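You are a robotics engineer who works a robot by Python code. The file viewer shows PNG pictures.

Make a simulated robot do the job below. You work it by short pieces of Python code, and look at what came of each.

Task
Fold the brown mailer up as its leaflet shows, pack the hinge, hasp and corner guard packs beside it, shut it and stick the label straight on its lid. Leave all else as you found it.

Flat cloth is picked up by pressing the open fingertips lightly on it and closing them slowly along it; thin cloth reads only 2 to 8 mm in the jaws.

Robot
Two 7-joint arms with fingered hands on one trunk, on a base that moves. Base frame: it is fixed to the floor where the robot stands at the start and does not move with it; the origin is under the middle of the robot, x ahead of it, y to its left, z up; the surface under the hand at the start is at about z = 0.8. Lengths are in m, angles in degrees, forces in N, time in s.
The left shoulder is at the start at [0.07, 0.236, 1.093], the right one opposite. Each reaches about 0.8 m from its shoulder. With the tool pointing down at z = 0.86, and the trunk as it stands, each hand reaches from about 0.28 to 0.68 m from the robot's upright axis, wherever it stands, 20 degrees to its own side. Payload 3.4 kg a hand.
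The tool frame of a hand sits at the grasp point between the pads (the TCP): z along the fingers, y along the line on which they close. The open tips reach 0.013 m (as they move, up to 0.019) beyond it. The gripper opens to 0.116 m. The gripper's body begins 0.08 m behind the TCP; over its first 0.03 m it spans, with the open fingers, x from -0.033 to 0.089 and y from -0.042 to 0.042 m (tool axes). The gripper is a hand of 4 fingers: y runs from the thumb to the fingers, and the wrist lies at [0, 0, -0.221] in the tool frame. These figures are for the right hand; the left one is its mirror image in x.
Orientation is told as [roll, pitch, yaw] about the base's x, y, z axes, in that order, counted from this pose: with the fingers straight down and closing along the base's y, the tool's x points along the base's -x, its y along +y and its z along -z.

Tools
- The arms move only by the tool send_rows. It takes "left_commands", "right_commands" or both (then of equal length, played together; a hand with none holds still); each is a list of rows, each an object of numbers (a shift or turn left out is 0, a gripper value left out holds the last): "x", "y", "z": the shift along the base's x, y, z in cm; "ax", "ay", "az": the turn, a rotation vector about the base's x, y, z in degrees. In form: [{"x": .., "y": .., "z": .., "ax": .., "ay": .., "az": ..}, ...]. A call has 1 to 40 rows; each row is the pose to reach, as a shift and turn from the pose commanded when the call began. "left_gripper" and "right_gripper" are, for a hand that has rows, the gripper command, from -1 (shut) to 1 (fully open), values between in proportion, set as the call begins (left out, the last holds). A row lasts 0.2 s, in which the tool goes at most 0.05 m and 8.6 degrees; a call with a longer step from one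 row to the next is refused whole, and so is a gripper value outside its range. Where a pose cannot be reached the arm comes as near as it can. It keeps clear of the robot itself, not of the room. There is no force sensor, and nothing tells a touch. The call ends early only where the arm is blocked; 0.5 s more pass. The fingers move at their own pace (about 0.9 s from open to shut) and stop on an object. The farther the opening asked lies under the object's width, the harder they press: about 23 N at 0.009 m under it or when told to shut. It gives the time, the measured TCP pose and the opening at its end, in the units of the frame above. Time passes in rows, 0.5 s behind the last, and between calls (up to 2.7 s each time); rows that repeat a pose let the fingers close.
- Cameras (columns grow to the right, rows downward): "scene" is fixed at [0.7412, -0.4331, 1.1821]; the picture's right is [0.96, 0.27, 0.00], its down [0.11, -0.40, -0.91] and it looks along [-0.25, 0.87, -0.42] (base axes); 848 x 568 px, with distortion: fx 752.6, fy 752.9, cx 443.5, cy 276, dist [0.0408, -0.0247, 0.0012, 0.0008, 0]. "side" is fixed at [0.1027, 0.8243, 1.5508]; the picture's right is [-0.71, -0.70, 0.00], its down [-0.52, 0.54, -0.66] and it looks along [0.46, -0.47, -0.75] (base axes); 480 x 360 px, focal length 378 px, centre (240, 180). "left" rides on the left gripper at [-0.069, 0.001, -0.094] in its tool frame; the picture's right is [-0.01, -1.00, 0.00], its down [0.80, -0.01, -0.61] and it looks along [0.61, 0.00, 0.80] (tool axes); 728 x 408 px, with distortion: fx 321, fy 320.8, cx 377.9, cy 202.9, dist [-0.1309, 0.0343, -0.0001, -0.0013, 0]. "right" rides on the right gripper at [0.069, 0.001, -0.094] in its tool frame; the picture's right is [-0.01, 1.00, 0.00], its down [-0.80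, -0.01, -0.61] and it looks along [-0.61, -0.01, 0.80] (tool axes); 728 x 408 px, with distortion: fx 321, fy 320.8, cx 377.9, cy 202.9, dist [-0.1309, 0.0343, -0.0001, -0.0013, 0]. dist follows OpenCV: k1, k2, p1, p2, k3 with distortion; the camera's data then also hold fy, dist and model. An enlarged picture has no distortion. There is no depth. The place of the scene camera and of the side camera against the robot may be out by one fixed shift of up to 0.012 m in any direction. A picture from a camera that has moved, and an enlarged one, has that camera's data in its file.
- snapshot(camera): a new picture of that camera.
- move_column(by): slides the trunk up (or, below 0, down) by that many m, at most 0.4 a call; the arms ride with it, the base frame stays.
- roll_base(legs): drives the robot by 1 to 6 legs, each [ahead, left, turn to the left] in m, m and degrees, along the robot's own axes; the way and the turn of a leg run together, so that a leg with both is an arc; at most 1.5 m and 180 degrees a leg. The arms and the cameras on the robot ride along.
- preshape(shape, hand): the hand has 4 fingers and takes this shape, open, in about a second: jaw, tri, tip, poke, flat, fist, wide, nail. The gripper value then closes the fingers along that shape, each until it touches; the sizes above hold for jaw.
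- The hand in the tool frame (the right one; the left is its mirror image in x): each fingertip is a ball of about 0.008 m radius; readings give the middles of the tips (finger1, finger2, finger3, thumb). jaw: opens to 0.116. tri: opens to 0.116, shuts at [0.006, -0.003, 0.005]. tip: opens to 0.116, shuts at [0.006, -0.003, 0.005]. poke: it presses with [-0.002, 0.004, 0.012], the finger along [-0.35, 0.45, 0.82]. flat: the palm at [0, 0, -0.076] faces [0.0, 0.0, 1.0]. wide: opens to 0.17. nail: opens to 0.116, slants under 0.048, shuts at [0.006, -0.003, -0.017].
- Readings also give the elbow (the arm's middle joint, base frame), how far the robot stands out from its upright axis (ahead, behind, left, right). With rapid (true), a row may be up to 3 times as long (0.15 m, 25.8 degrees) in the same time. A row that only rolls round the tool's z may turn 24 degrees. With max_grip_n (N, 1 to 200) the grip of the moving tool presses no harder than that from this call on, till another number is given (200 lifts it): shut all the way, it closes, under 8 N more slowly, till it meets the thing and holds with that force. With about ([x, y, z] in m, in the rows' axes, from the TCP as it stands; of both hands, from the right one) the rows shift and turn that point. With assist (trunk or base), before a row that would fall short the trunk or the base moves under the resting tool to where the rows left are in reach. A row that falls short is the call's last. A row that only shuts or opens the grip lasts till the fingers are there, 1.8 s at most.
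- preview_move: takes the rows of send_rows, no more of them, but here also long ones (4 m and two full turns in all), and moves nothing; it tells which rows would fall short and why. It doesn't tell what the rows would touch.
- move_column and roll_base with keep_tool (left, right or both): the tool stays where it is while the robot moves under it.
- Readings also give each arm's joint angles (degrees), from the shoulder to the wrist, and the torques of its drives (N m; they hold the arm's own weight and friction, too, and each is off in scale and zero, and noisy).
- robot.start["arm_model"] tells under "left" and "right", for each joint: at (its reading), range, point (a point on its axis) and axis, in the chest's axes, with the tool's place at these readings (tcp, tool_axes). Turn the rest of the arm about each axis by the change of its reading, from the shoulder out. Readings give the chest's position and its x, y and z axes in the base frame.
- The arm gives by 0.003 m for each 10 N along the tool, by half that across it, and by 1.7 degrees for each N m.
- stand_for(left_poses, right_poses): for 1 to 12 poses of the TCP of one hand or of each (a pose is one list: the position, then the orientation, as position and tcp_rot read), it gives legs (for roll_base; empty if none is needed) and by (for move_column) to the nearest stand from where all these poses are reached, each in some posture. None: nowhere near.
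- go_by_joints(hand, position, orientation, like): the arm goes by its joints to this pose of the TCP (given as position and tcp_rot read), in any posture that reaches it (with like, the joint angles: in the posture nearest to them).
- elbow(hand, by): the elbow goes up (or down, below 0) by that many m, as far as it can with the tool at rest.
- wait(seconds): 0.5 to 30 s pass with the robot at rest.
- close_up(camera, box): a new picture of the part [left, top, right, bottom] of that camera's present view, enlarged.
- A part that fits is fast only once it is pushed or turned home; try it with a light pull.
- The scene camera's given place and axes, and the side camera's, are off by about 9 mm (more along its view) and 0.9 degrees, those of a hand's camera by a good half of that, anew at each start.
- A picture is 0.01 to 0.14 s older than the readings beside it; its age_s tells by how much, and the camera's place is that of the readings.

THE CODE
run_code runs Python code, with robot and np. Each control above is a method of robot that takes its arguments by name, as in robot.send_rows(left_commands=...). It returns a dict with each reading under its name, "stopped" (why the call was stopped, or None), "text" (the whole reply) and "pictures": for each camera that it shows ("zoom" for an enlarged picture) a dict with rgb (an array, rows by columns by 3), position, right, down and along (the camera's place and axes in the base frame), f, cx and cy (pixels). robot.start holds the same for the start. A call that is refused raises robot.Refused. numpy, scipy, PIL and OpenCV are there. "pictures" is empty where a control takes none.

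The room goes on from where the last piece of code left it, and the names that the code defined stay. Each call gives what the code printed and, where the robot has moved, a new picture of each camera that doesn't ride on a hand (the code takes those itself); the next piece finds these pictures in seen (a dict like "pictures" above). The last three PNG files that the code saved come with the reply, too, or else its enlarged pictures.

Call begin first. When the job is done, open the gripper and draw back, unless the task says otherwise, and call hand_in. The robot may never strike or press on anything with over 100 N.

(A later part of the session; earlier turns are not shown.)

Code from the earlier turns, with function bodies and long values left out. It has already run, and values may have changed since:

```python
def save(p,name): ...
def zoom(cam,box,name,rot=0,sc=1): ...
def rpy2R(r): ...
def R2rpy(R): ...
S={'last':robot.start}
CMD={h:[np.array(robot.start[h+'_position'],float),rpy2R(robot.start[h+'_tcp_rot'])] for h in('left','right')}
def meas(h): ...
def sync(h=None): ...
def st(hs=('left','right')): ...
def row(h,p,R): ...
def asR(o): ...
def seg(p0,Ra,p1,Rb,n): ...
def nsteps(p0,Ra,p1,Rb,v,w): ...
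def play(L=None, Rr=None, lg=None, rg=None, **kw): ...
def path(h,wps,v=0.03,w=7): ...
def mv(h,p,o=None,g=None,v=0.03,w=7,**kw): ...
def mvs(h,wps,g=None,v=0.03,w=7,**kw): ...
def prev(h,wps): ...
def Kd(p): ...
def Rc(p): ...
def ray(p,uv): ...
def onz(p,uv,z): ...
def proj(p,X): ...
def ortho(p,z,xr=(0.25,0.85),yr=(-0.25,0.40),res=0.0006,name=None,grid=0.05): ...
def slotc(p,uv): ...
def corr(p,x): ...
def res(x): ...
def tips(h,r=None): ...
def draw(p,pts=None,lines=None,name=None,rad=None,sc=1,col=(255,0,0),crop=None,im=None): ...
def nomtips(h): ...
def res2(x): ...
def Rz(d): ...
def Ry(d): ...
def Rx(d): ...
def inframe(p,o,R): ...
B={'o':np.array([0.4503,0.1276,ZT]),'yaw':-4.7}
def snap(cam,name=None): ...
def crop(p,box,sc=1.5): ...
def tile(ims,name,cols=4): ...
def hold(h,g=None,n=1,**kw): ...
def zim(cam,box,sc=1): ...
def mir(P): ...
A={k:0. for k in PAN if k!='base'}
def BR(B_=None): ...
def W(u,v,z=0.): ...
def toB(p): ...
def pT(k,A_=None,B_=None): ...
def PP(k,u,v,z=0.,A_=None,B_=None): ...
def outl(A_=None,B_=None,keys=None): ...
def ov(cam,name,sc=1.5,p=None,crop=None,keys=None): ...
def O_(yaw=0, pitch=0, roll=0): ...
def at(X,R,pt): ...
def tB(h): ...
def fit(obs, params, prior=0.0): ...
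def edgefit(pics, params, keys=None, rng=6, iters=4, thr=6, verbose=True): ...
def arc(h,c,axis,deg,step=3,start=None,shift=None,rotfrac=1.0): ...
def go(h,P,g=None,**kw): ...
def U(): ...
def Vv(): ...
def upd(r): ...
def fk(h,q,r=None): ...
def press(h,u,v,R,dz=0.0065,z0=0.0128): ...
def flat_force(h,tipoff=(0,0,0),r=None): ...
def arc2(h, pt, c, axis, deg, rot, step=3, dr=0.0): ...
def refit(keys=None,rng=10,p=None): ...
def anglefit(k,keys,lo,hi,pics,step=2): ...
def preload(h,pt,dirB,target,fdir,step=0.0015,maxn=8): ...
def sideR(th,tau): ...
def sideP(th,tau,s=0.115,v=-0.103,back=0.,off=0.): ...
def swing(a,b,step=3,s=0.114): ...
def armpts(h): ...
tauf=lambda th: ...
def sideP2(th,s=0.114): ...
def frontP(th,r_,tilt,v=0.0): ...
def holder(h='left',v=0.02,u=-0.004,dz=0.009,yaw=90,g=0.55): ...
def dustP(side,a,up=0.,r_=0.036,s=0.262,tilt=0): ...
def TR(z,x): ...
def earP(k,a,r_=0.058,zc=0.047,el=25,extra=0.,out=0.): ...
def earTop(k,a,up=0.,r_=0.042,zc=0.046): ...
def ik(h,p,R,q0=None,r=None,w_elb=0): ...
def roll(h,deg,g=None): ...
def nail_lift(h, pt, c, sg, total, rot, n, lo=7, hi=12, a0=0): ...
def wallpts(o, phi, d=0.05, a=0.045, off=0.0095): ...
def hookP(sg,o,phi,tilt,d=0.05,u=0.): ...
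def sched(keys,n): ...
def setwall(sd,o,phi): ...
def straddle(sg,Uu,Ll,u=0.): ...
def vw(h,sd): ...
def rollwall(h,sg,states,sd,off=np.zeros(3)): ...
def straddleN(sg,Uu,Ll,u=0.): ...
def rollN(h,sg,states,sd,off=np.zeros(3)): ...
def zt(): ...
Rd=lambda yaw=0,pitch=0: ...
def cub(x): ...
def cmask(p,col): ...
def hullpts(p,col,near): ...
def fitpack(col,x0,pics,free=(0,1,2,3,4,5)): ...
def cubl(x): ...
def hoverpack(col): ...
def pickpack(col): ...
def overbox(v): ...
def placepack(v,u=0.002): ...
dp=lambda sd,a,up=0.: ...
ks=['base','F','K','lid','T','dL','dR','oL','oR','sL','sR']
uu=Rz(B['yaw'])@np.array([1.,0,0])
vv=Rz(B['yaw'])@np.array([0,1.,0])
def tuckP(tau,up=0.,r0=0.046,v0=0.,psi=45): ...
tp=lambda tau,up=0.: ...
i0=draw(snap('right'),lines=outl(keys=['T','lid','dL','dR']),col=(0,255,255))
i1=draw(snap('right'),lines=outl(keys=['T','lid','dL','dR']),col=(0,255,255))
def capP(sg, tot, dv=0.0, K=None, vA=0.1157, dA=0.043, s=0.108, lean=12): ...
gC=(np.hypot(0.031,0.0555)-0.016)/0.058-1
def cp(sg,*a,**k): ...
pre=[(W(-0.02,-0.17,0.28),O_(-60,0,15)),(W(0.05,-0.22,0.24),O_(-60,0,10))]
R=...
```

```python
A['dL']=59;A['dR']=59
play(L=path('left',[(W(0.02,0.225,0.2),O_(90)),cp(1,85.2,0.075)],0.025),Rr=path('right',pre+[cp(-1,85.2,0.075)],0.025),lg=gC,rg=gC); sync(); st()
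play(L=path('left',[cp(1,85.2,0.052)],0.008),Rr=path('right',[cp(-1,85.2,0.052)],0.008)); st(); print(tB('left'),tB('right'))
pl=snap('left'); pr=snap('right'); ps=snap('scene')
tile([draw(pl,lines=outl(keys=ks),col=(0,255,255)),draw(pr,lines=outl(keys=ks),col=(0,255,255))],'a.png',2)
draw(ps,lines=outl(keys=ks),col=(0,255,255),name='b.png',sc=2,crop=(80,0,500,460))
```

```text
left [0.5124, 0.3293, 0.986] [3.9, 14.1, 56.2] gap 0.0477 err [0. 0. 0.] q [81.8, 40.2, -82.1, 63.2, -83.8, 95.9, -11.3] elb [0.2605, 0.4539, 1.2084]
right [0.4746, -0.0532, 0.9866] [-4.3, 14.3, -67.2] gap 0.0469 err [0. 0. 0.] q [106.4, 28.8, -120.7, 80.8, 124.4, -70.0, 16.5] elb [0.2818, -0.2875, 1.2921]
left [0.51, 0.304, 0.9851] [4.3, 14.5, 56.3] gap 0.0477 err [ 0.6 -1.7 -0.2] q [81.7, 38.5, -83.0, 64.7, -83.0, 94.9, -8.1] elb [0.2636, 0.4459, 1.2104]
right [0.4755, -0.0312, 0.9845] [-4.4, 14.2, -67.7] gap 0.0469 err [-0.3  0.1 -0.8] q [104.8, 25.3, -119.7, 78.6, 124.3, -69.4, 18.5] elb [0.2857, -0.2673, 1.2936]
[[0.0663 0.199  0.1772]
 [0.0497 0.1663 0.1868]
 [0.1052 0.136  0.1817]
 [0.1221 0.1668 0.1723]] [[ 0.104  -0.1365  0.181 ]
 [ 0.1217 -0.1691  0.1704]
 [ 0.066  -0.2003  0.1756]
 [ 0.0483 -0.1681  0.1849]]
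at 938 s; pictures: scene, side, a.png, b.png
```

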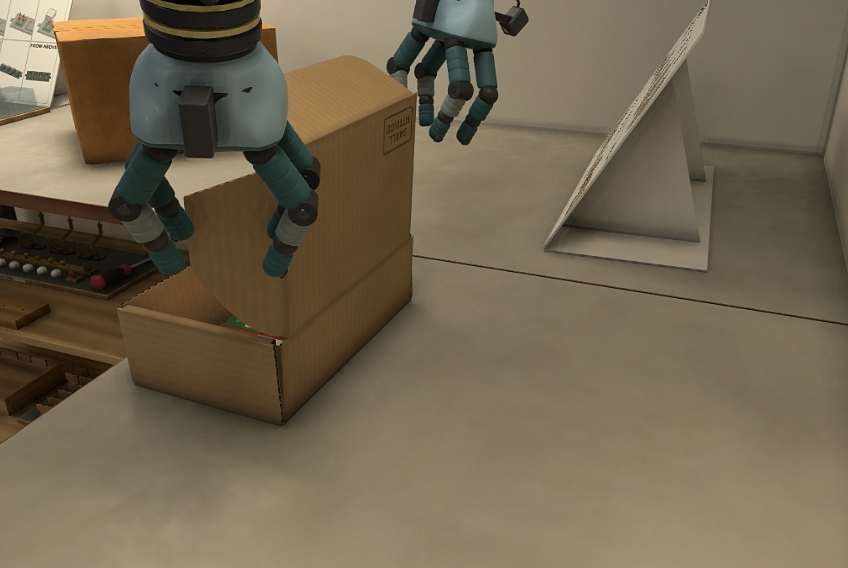

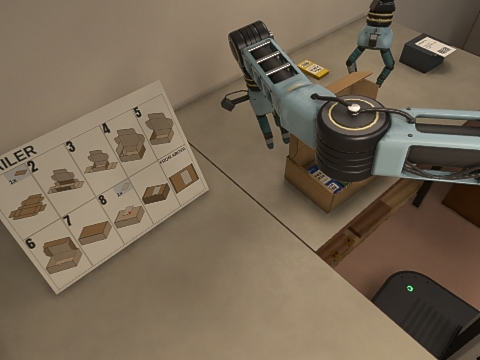

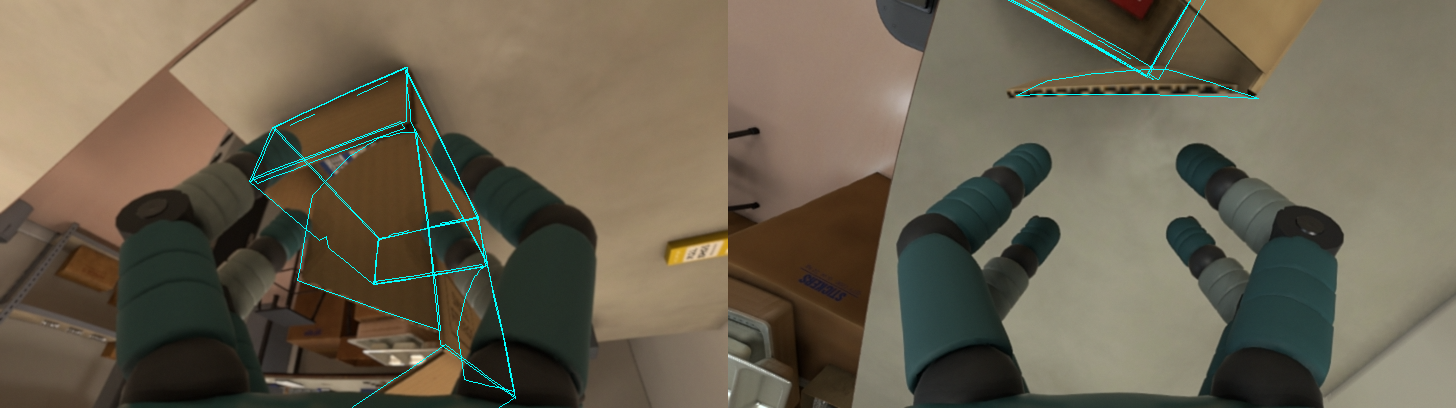

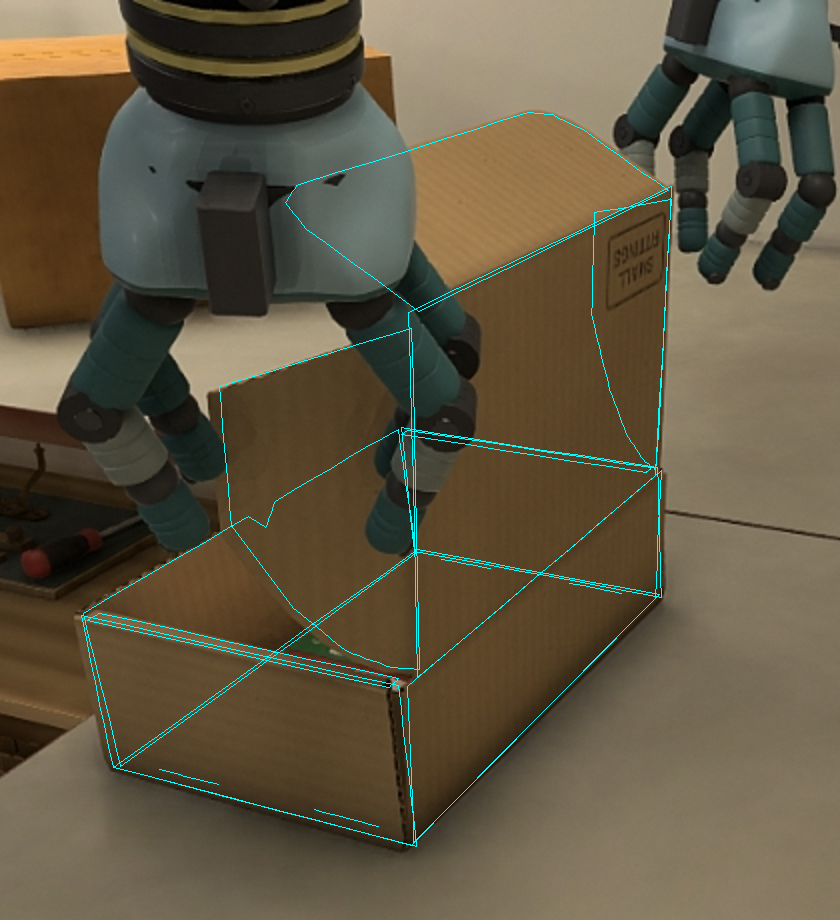

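```python
play(L=path('left',[cp(1,85.2,0.0)],0.004),Rr=path('right',[cp(-1,85.2,0.0)],0.004)); st(); print(tB('left'),tB('right'),flat_force('left'),flat_force('right'))
A['dL']=A['dR']=96
pl=snap('left'); pr=snap('right'); ps=snap('scene')
tile([draw(pl,lines=outl(keys=ks),col=(0,255,255)),draw(pr,lines=outl(keys=ks),col=(0,255,255)),crop(pl,(0,0,728,408),1),crop(pr,(0,0,728,408),1)],'a.png',2)
draw(ps,lines=outl(keys=ks),col=(0,255,255),name='b.png',sc=2,crop=(80,0,500,460))
```

```text
left [0.5034, 0.254, 0.9851] [4.3, 14.5, 56.2] gap 0.0475 err [-0.8  0.  -0.2] q [81.3, 34.4, -83.0, 67.7, -83.1, 93.7, -1.3] elb [0.2743, 0.4282, 1.2092]
right [0.4801, 0.0196, 0.9847] [-4.4, 14.3, -67.6] gap 0.0478 err [-0.8 -0.9 -0.6] q [102.1, 17.1, -116.8, 72.0, 124.5, -70.2, 21.4] elb [0.3031, -0.2307, 1.2856]
[[0.0647 0.1486 0.1772]
 [0.0483 0.1158 0.1863]
 [0.1035 0.0856 0.1817]
 [0.1205 0.1163 0.1723]] [[ 0.1035 -0.0854  0.1812]
 [ 0.1213 -0.118   0.1706]
 [ 0.0656 -0.1493  0.1758]
 [ 0.048  -0.1164  0.1854]] [ 0.8 -1.5  0.1] [1.7 1.8 0. ]
at 942 s; pictures: scene, side, a.png, b.png
```

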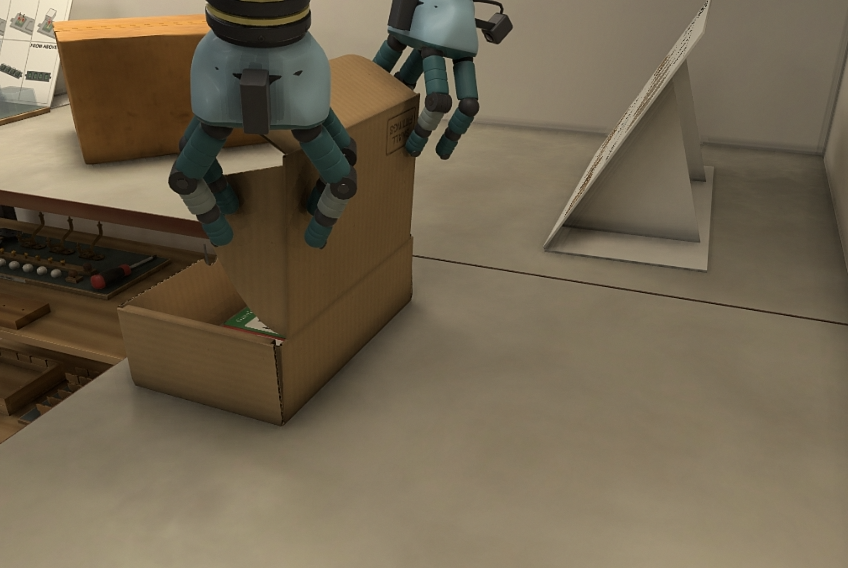

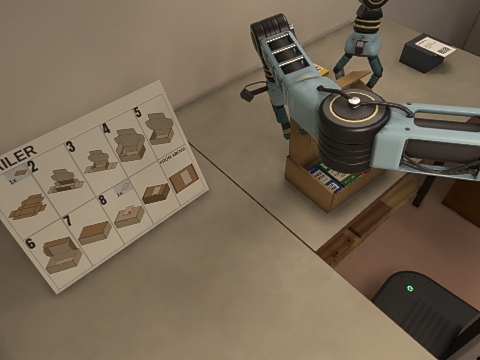

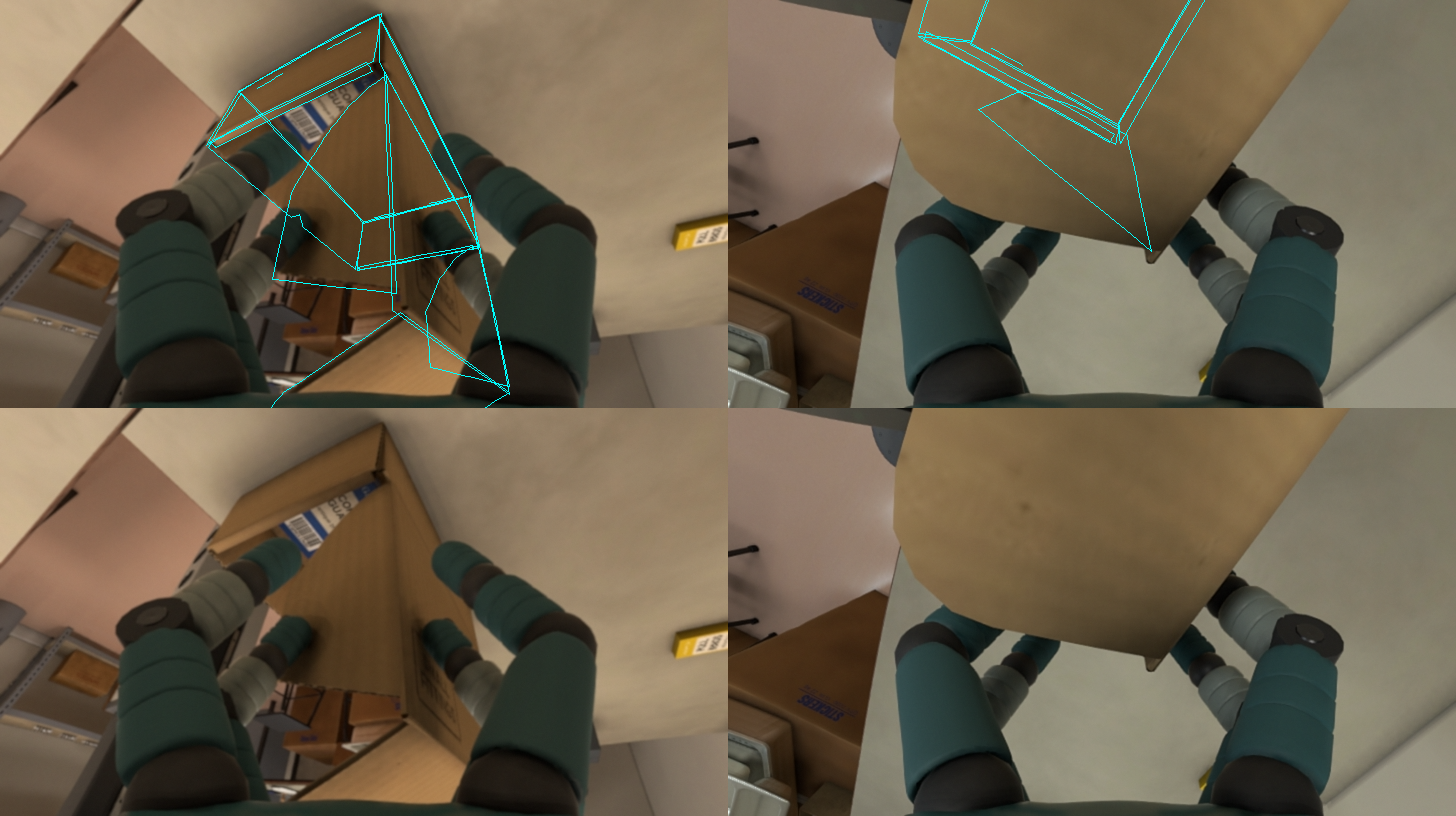

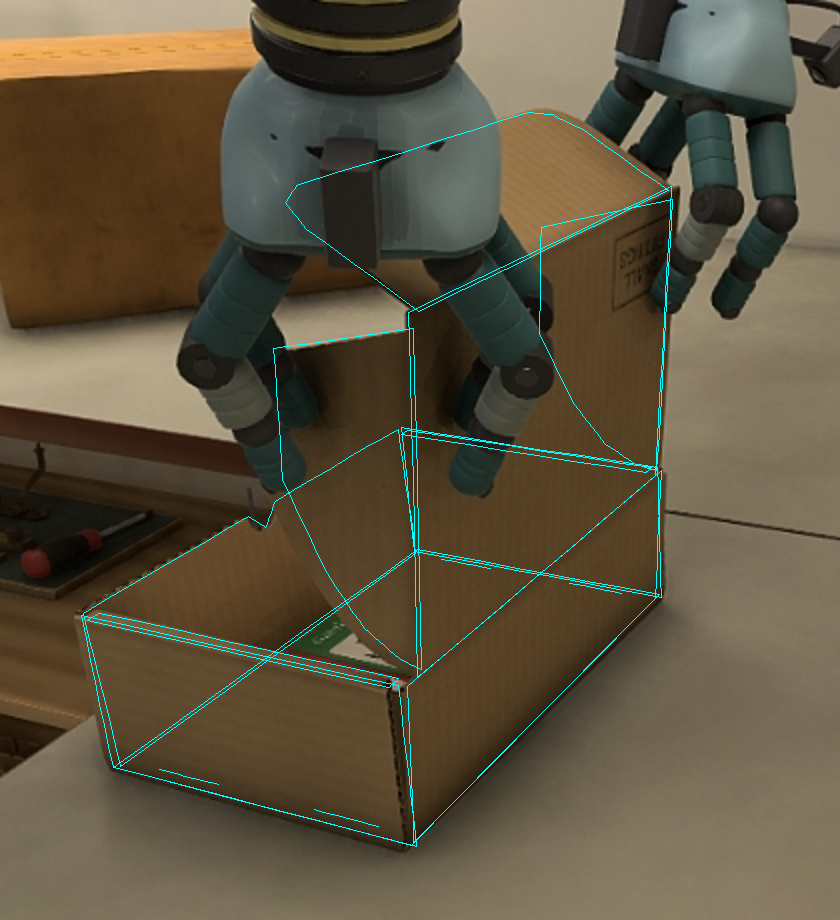

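```python
def setlid(tot): A['K']=float(np.interp(tot,[86,100],[86,89.5])); A['lid']=tot-A['K']
def capmove(t0,t1,step=2.):
    tt=np.linspace(t0,t1,int(abs(t1-t0)/step)+2)[1:]; K0=A['K']; A['K']=86
    L=[cp(1,t) for t in tt]; Rr=[cp(-1,t) for t in tt]; play(L=L,Rr=Rr); setlid(t1-1.5)
    print(t1,flat_force('left'),flat_force('right'),np.round((meas('left')[0]-CMD['left'][0])*1000,1),np.round((meas('right')[0]-CMD['right'][0])*1000,1))
    return draw(snap('scene'),lines=outl(keys=['K','lid','dR','oR','T']),col=(0,255,255),sc=1.5).crop((100,100,750,680)),crop(snap('left'),(0,0,728,408),1)
a1,b1=capmove(85.2,101); a2,b2=capmove(101,114)
tile([a1,a2],'a.png',2); tile([b1,b2],'b.png',2)
```

```text
101 [-0.7 -1.3  0.2] [0.  1.  0.2] [-1.  -1.7 -0.1] [ 0.3 -1.2 -0.9]
114 [-1.3 -1.3 -0.2] [-1.3  1.2 -0.2] [-0.5 -1.5 -1.3] [-1.4 -0.8 -1.1]
at 946 s; pictures: scene, side, a.png, b.png
```

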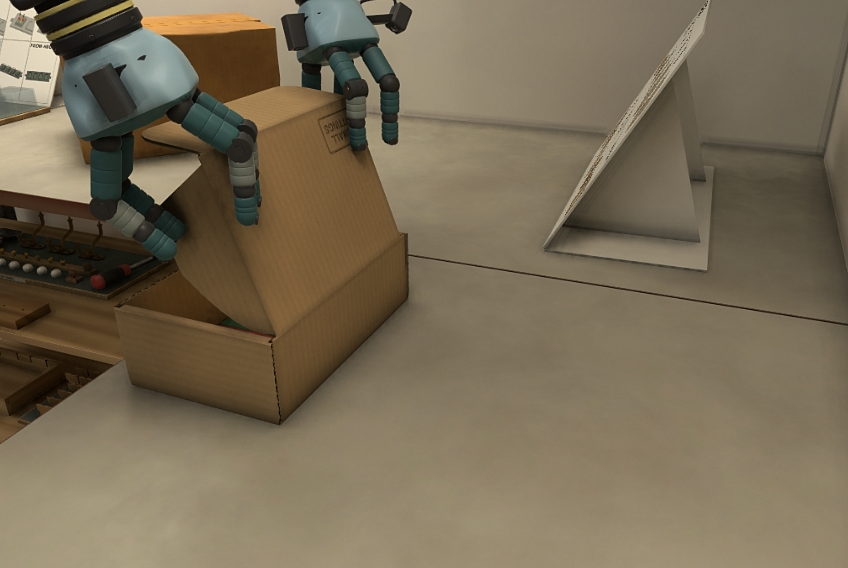

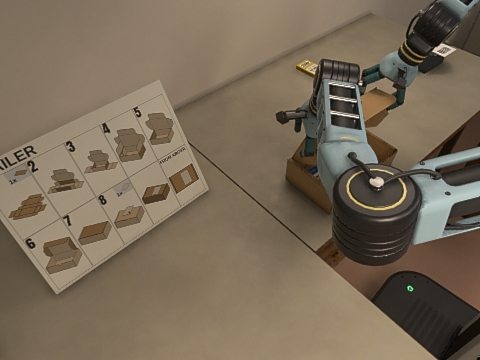

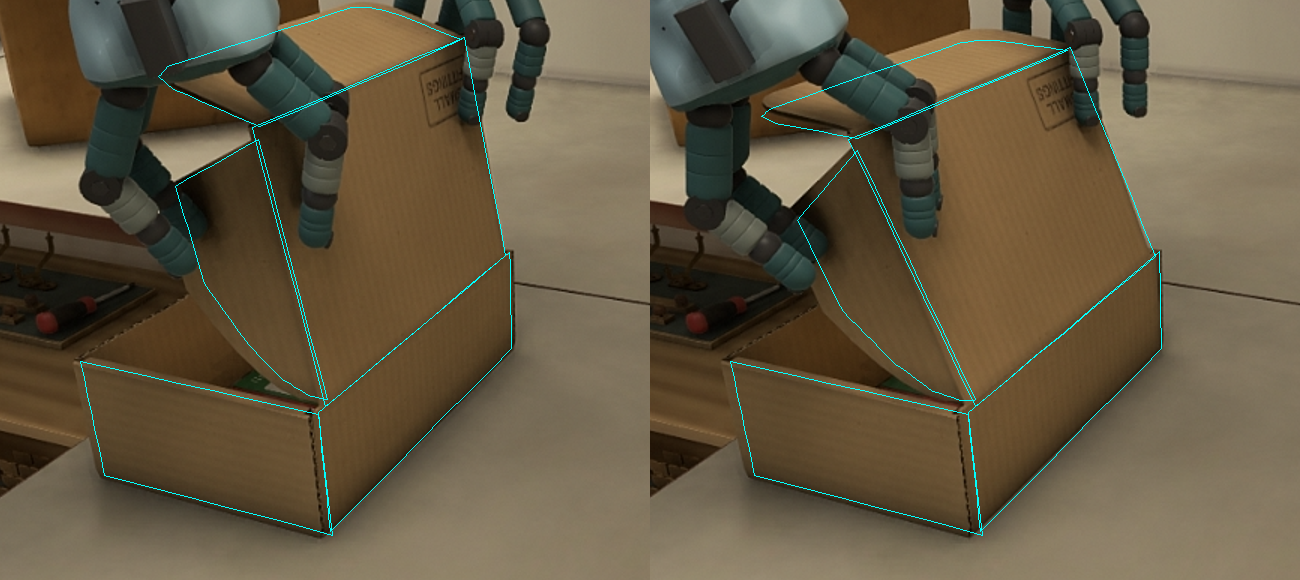

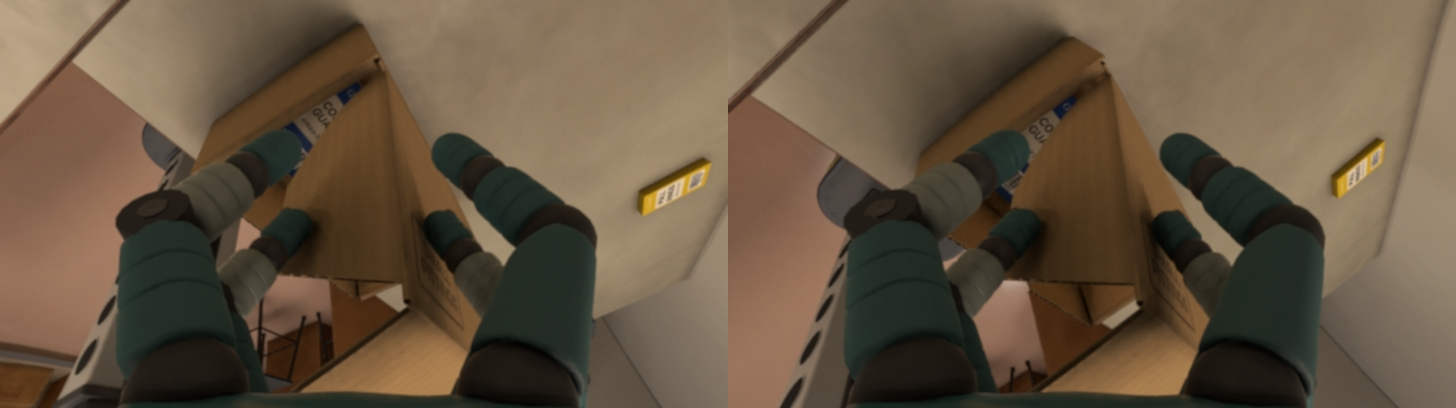

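```python
a1,b1=capmove(114,127); a2,b2=capmove(127,142)
tile([a1,a2],'a.png',2); tile([b1,b2],'b.png',2); print(tB('left'),tB('right'))
```

```text
127 [-1.2  0.4 -0.8] [-0.2  0.9  0.1] [-0.6  0.3 -0.9] [-0.1 -1.5  1.1]
142 [-1.1 -0.5 -1. ] [-0.7  0.6 -0.5] [-0.9  0.4 -1.1] [-0.3 -2.   1. ]
[[-0.0188  0.1489  0.1158]
 [-0.0354  0.1161  0.1071]
 [-0.0009  0.0851  0.1504]
 [ 0.016   0.1168  0.1598]] [[ 0.001  -0.0865  0.1527]
 [ 0.0183 -0.1189  0.1618]
 [-0.0166 -0.1504  0.1181]
 [-0.0341 -0.1183  0.108 ]]
at 950 s; pictures: scene, side, a.png, b.png
```

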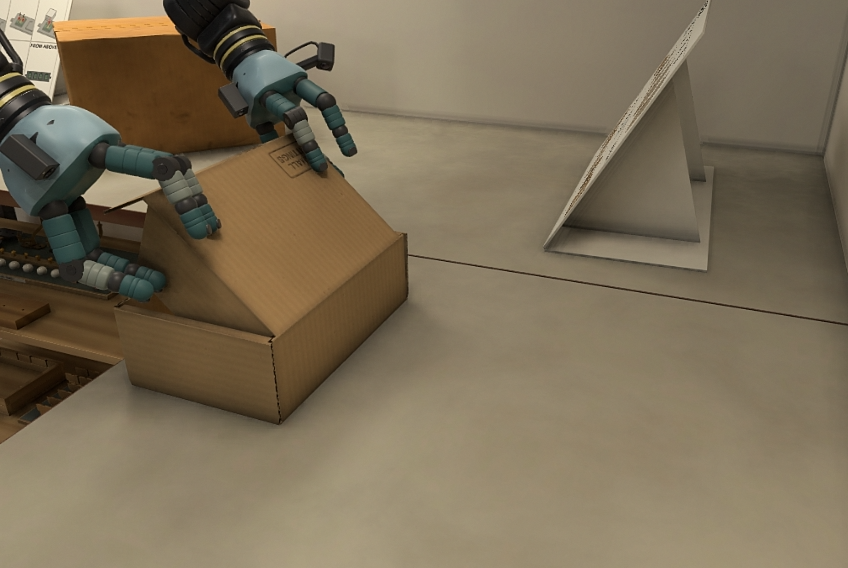

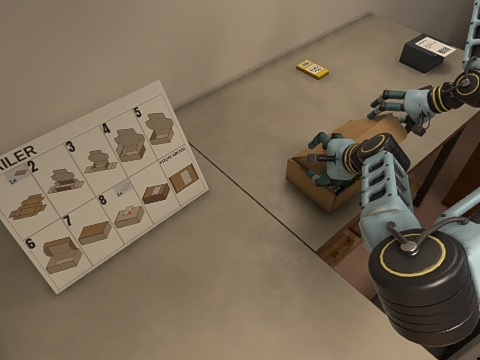

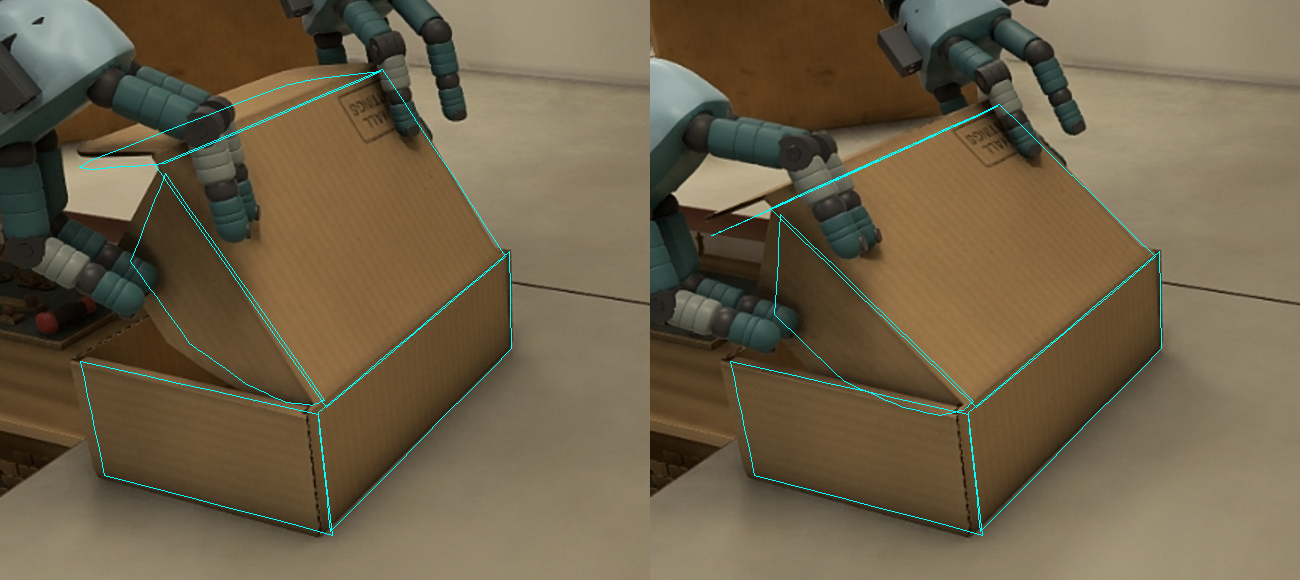

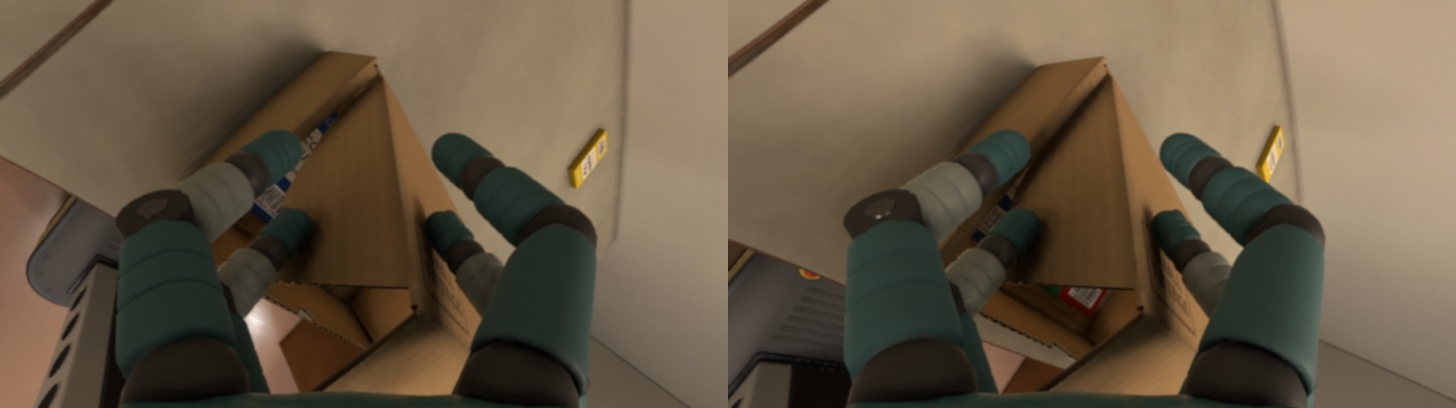

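```python
a1,b1=capmove(142,148.5)
K0=A['K']; A['K']=86
Pl=[cp(1,148.5,d) for d in (0.003,0.006,0.009)]; Pr=[cp(-1,148.5,d) for d in (0.003,0.006,0.009)]; Pout=cp(-1,148.5,0.06); A['K']=K0
play(L=Pl,Rr=Pr)
mv('right',Pout[0]+[0,0,0.006],Pout[1],v=0.008); mv('right',Pout[0]+[0,0,0.09],Pout[1],v=0.02); sync('right')
A['dL']=A['dR']=89
ps=snap('scene'); draw(ps,lines=outl(keys=['K','lid','dR','oR','T','F']),col=(0,255,255),sc=2.5,name='a.png',crop=(60,120,460,450))
tile([crop(snap('left'),(0,0,728,408),1),draw(snap('right'),lines=outl(keys=['lid','dR','oR','T','F']),col=(0,255,255))],'b.png',2)
```

```text
148.5 [-1.6 -1.5 -1.6] [0.2 0.7 0.5] [-1.  -2.  -1.6] [-1.2 -1.5 -0.4]
at 958 s; pictures: scene, side, a.png, b.png
```

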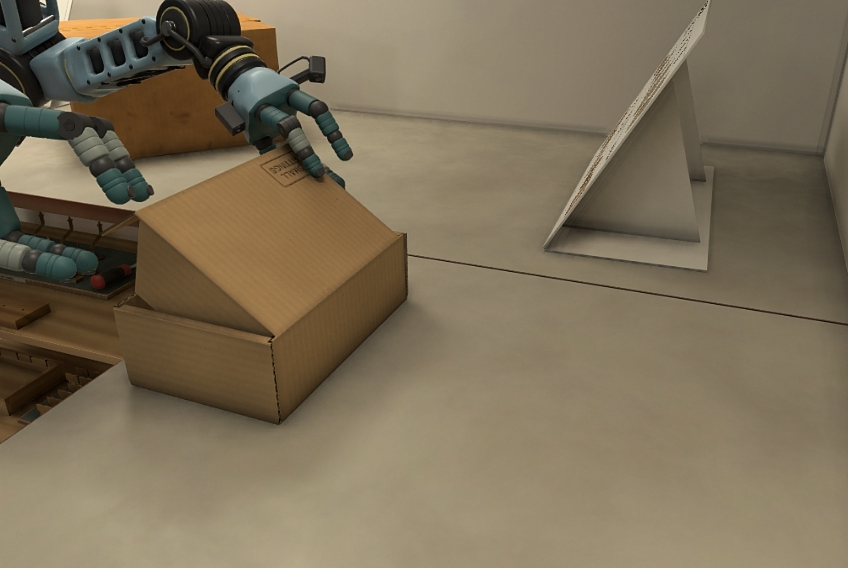

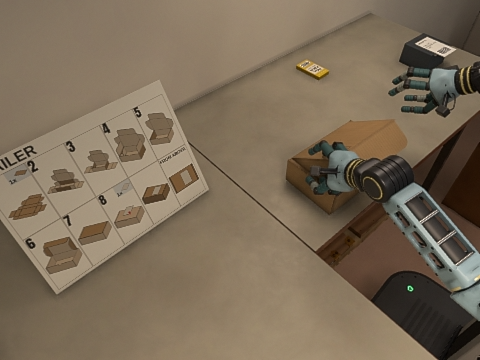

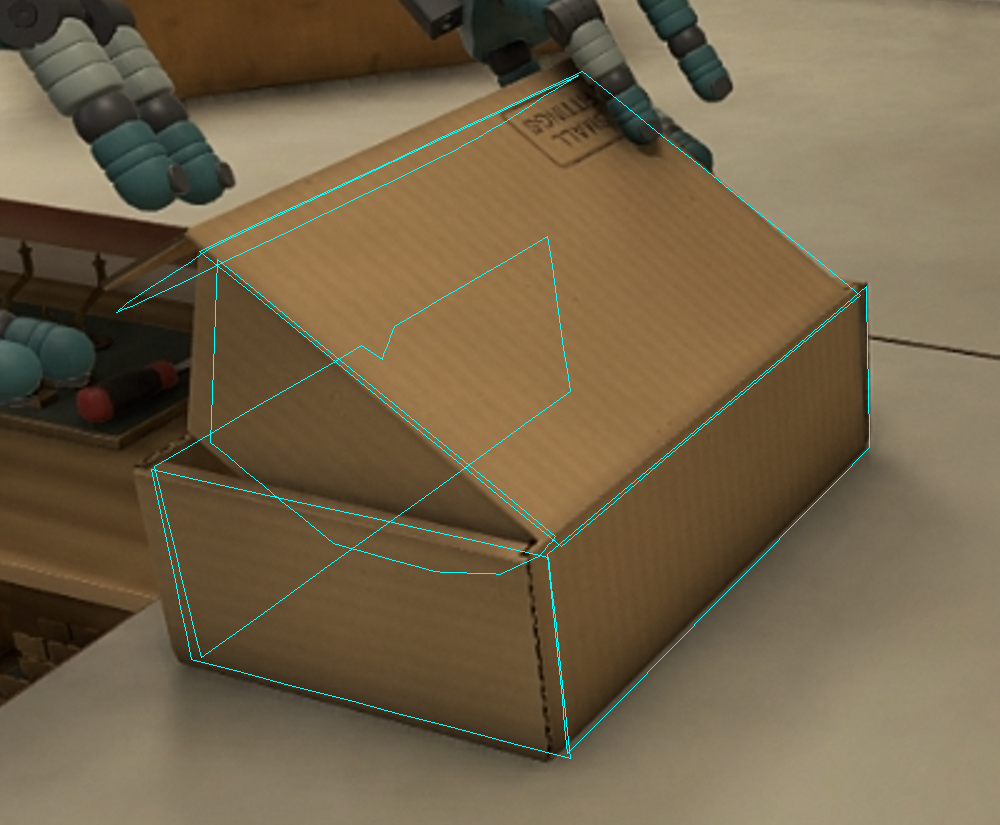

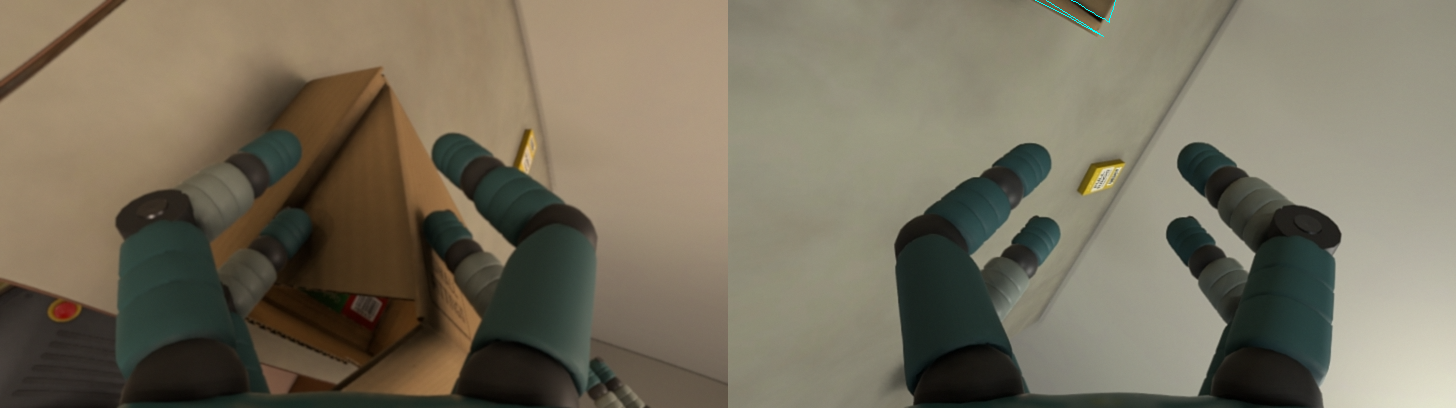

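```python
B['o']=B['o']-uu*0.002; A['K']=90; A['lid']=55.5
def lidX(beta,s,d,v):
    A_=dict(A); A_['K']=90; A_['lid']=90-beta; Rp,t=pT('lid',A_); return t+Rp@np.array([0.1525+s,v,d-0.0015])
def tuckS(beta,tau,r=0.042,v0=-0.04,sT=0.118,up=0.,cl=0.):
    t=np.radians(tau); e=0.0092+cl
    T=lidX(beta,sT,-e,v0); Lw=lidX(beta,0.1495+r*np.cos(t)+e*np.sin(t),r*np.sin(t)-e*np.cos(t),v0)
    y=T-Lw; L=np.linalg.norm(y); y/=L; x=Rz(B['yaw'])@np.array([0,1.,0]); z=np.cross(x,y); R=np.c_[x,y,z]
    return ((T+Lw)/2-z*(0.005+up),R), float((L-0.016)/0.058-1)
for b,t in((34,65),(32,85),(31,108),(20,108)):
    P,g=tuckS(b,t); print(b,t,np.round(toB(P[0]),3),np.round(Rz(B['yaw']).T@P[1][:,2],2),round(g,2),'wrist',np.round(toB(P[0]-P[1][:,2]*0.221),3))
P,g=tuckS(34.5,65,up=0.045,cl=0.003)
prev('right',[(W(-0.04,-0.13,0.23),P[1]),P,tuckS(34,65)[0],tuckS(31,108)[0],tuckS(20,108)[0]])
mvs('right',[(W(-0.04,-0.13,0.23),P[1]),P],g=g,v=0.02); sync('right'); st()
pr=snap('right'); draw(pr,lines=outl(keys=['lid','T','F','oR','K']),col=(0,255,255),name='a.png',sc=1.6)
```

```text
34 65 [-0.052 -0.04   0.152] [ 0.05  0.   -1.  ] -0.03 wrist [-0.063 -0.04   0.372]
32 85 [-0.051 -0.04   0.14 ] [ 0.29 -0.   -0.96] -0.12 wrist [-0.115 -0.04   0.352]
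31 108 [-0.047 -0.04   0.133] [ 0.52 -0.   -0.85] -0.26 wrist [-0.162 -0.04   0.321]
20 108 [-0.056 -0.04   0.108] [ 0.67  0.   -0.74] -0.26 wrist [-0.204 -0.04   0.271]
every row is in reach
right fingertips at the last pose, as now bent (base frame): [[0.374, 0.129, 0.928], [0.371, 0.091, 0.928], [0.324, 0.096, 0.885], [0.327, 0.133, 0.885]]
left [0.4007, 0.272, 0.9289] [-51.2, -16.9, 57.5] gap 0.0478 err [-0.8 -1.3 -0.1] q [-27.8, 17.7, 2.2, 136.9, -155.2, 54.9, -30.2] elb [-0.0622, 0.3805, 0.9974]
right [0.3487, 0.1127, 1.0041] [2.3, -0.1, -96.0] gap 0.0589 err [0. 0. 0.] q [92.1, 9.1, -94.2, 99.4, 89.1, -86.2, 96.4] elb [0.3131, -0.1882, 1.2468]
at 961 s; pictures: scene, side, a.png
```

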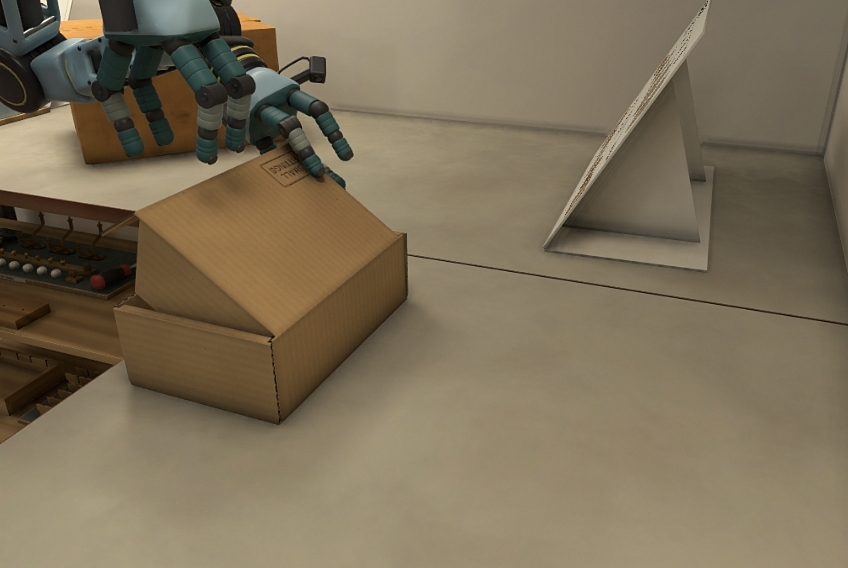

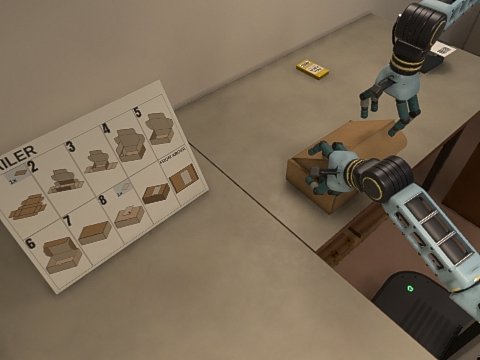

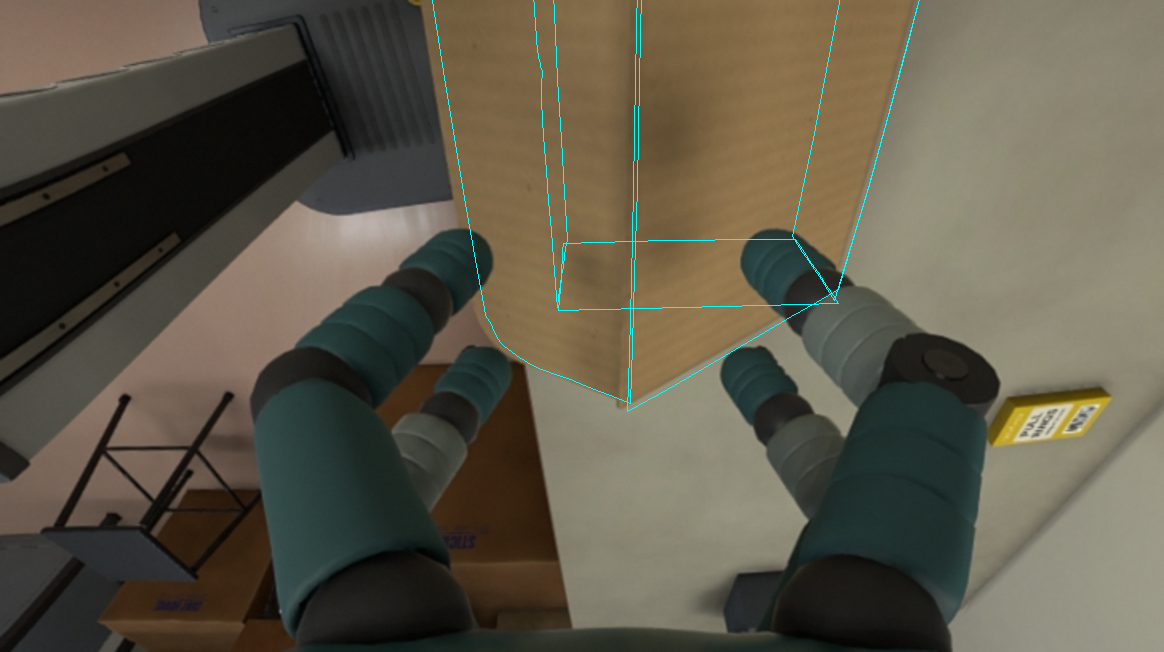

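```python
B['o']=B['o']-uu*0.003
P,g=tuckS(34,66); mvs('right',[tuckS(34,66,up=0.012)[0]],v=0.012); mvs('right',[P],g=g,v=0.004); print(flat_force('right'),tB('right'))
mv('left',CMD['left'][0]+vv*0.05+[0,0,0.008],v=0.008); mv('left',CMD['left'][0]+vv*0.02+[0,0,0.08],v=0.02); sync('left')
prev('left',[(W(0.02,0.21,0.21),O_(90)),(W(0.11,0.2,0.2),O_(40)),(W(0.13,0.03,0.17),O_(0)),(W(0.11,0.0,0.06),O_(0,5))])
st(); pr=snap('right'); draw(pr,lines=outl(keys=['lid','T','F','oR','K']),col=(0,255,255),name='a.png',sc=1.2)
```

```text
[-0.1  0.1 -0. ] [[-0.0155 -0.0206  0.149 ]
 [-0.0169 -0.0588  0.1474]
 [-0.0885 -0.0594  0.1433]
 [-0.0888 -0.0222  0.1443]]
every row is in reach
left fingertips at the last pose, as now bent (base frame): [[0.532, 0.164, 0.856], [0.494, 0.168, 0.858], [0.488, 0.104, 0.858], [0.525, 0.101, 0.856]]
left [0.4088, 0.3428, 1.0162] [-51.3, -17.1, 57.5] gap 0.0473 err [0. 0. 0.] q [-23.3, 30.1, 21.2, 141.7, -133.4, 66.9, -27.3] elb [-0.0355, 0.4436, 1.0151]
right [0.3453, 0.1117, 0.9521] [3.5, -0.1, -95.6] gap 0.0558 err [-1.2  0.1 -1.2] q [88.3, 8.6, -100.0, 99.8, 83.0, -80.8, 98.0] elb [0.3094, -0.1888, 1.2255]
at 967 s; pictures: scene, side, a.png
```

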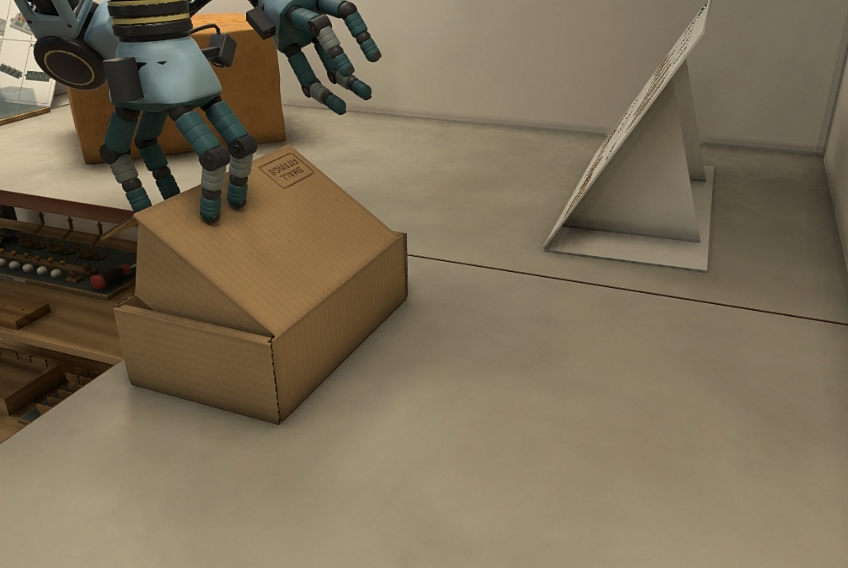

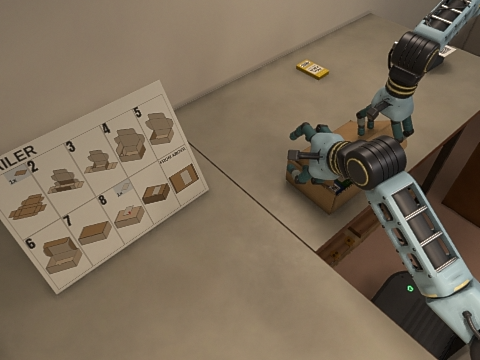

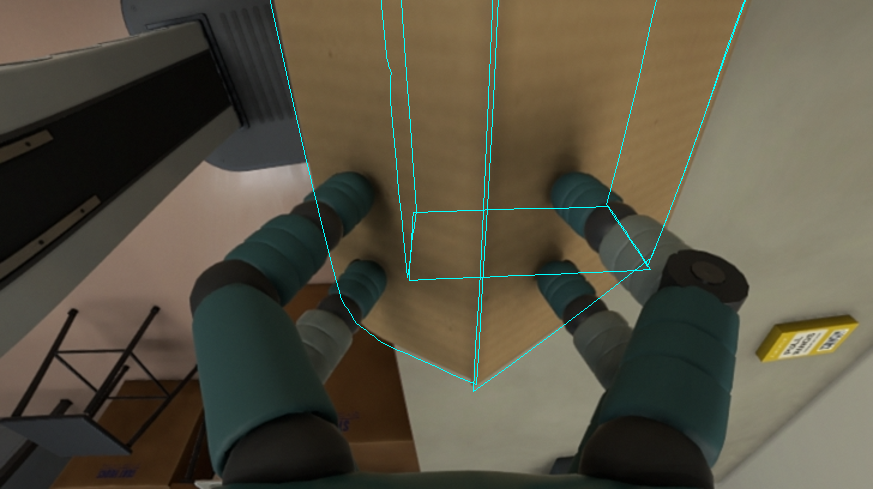

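```python
mvs('left',[(W(0.02,0.21,0.21),O_(90))],v=0.025); st(['left'])
if S['last']['left_elbow'][2]<1.15: upd(robot.elbow(hand='left',by=0.2)); sync('left'); st(['left'])
mvs('left',[(W(0.11,0.2,0.2),O_(40)),(W(0.135,0.02,0.16),O_(0)),(W(0.122,-0.01,0.10),O_(0,5))],g=0.8,v=0.025); sync('left'); mv('left',W(0.118,-0.01,0.05),v=0.012); st(); print(tB('left'))
pl=snap('left'); draw(pl,lines=outl(keys=['lid','K','oR','oL']),col=(0,255,255),name='a.png',sc=1.5)
```

```text
left [0.4406, 0.3525, 1.0124] [0.1, -0.2, 84.6] gap 0.0474 err [-2.  -0.8  0.4] q [45.8, 46.9, -32.5, 102.3, -116.2, 115.2, 28.9] elb [0.1921, 0.4879, 1.1182]
left [0.441, 0.3529, 1.012] [0.2, -0.1, 84.1] gap 0.0474 err [0. 0. 0.] q [123.8, 54.2, -133.5, 102.2, -74.0, 72.1, 32.0] elb [0.1912, 0.5105, 1.3167]
left [0.5186, 0.1249, 0.8529] [0.1, 4.8, -5.4] gap 0.1061 err [0.4 0.3 0.9] q [82.3, 3.4, -114.9, 46.2, -74.7, 70.4, -54.8] elb [0.3005, 0.2898, 1.1867]
right [0.3453, 0.1111, 0.9521] [3.5, 0.0, -95.6] gap 0.0558 err [-1.2 -0.5 -1.2] q [88.5, 8.7, -99.7, 100.2, 83.1, -81.1, 98.3] elb [0.3111, -0.1858, 1.2272]
[[ 0.1362  0.0503  0.0449]
 [ 0.0984  0.0506  0.0471]
 [ 0.0991 -0.0694  0.0473]
 [ 0.1365 -0.0702  0.0443]]
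at 978 s; pictures: scene, side, a.png
```

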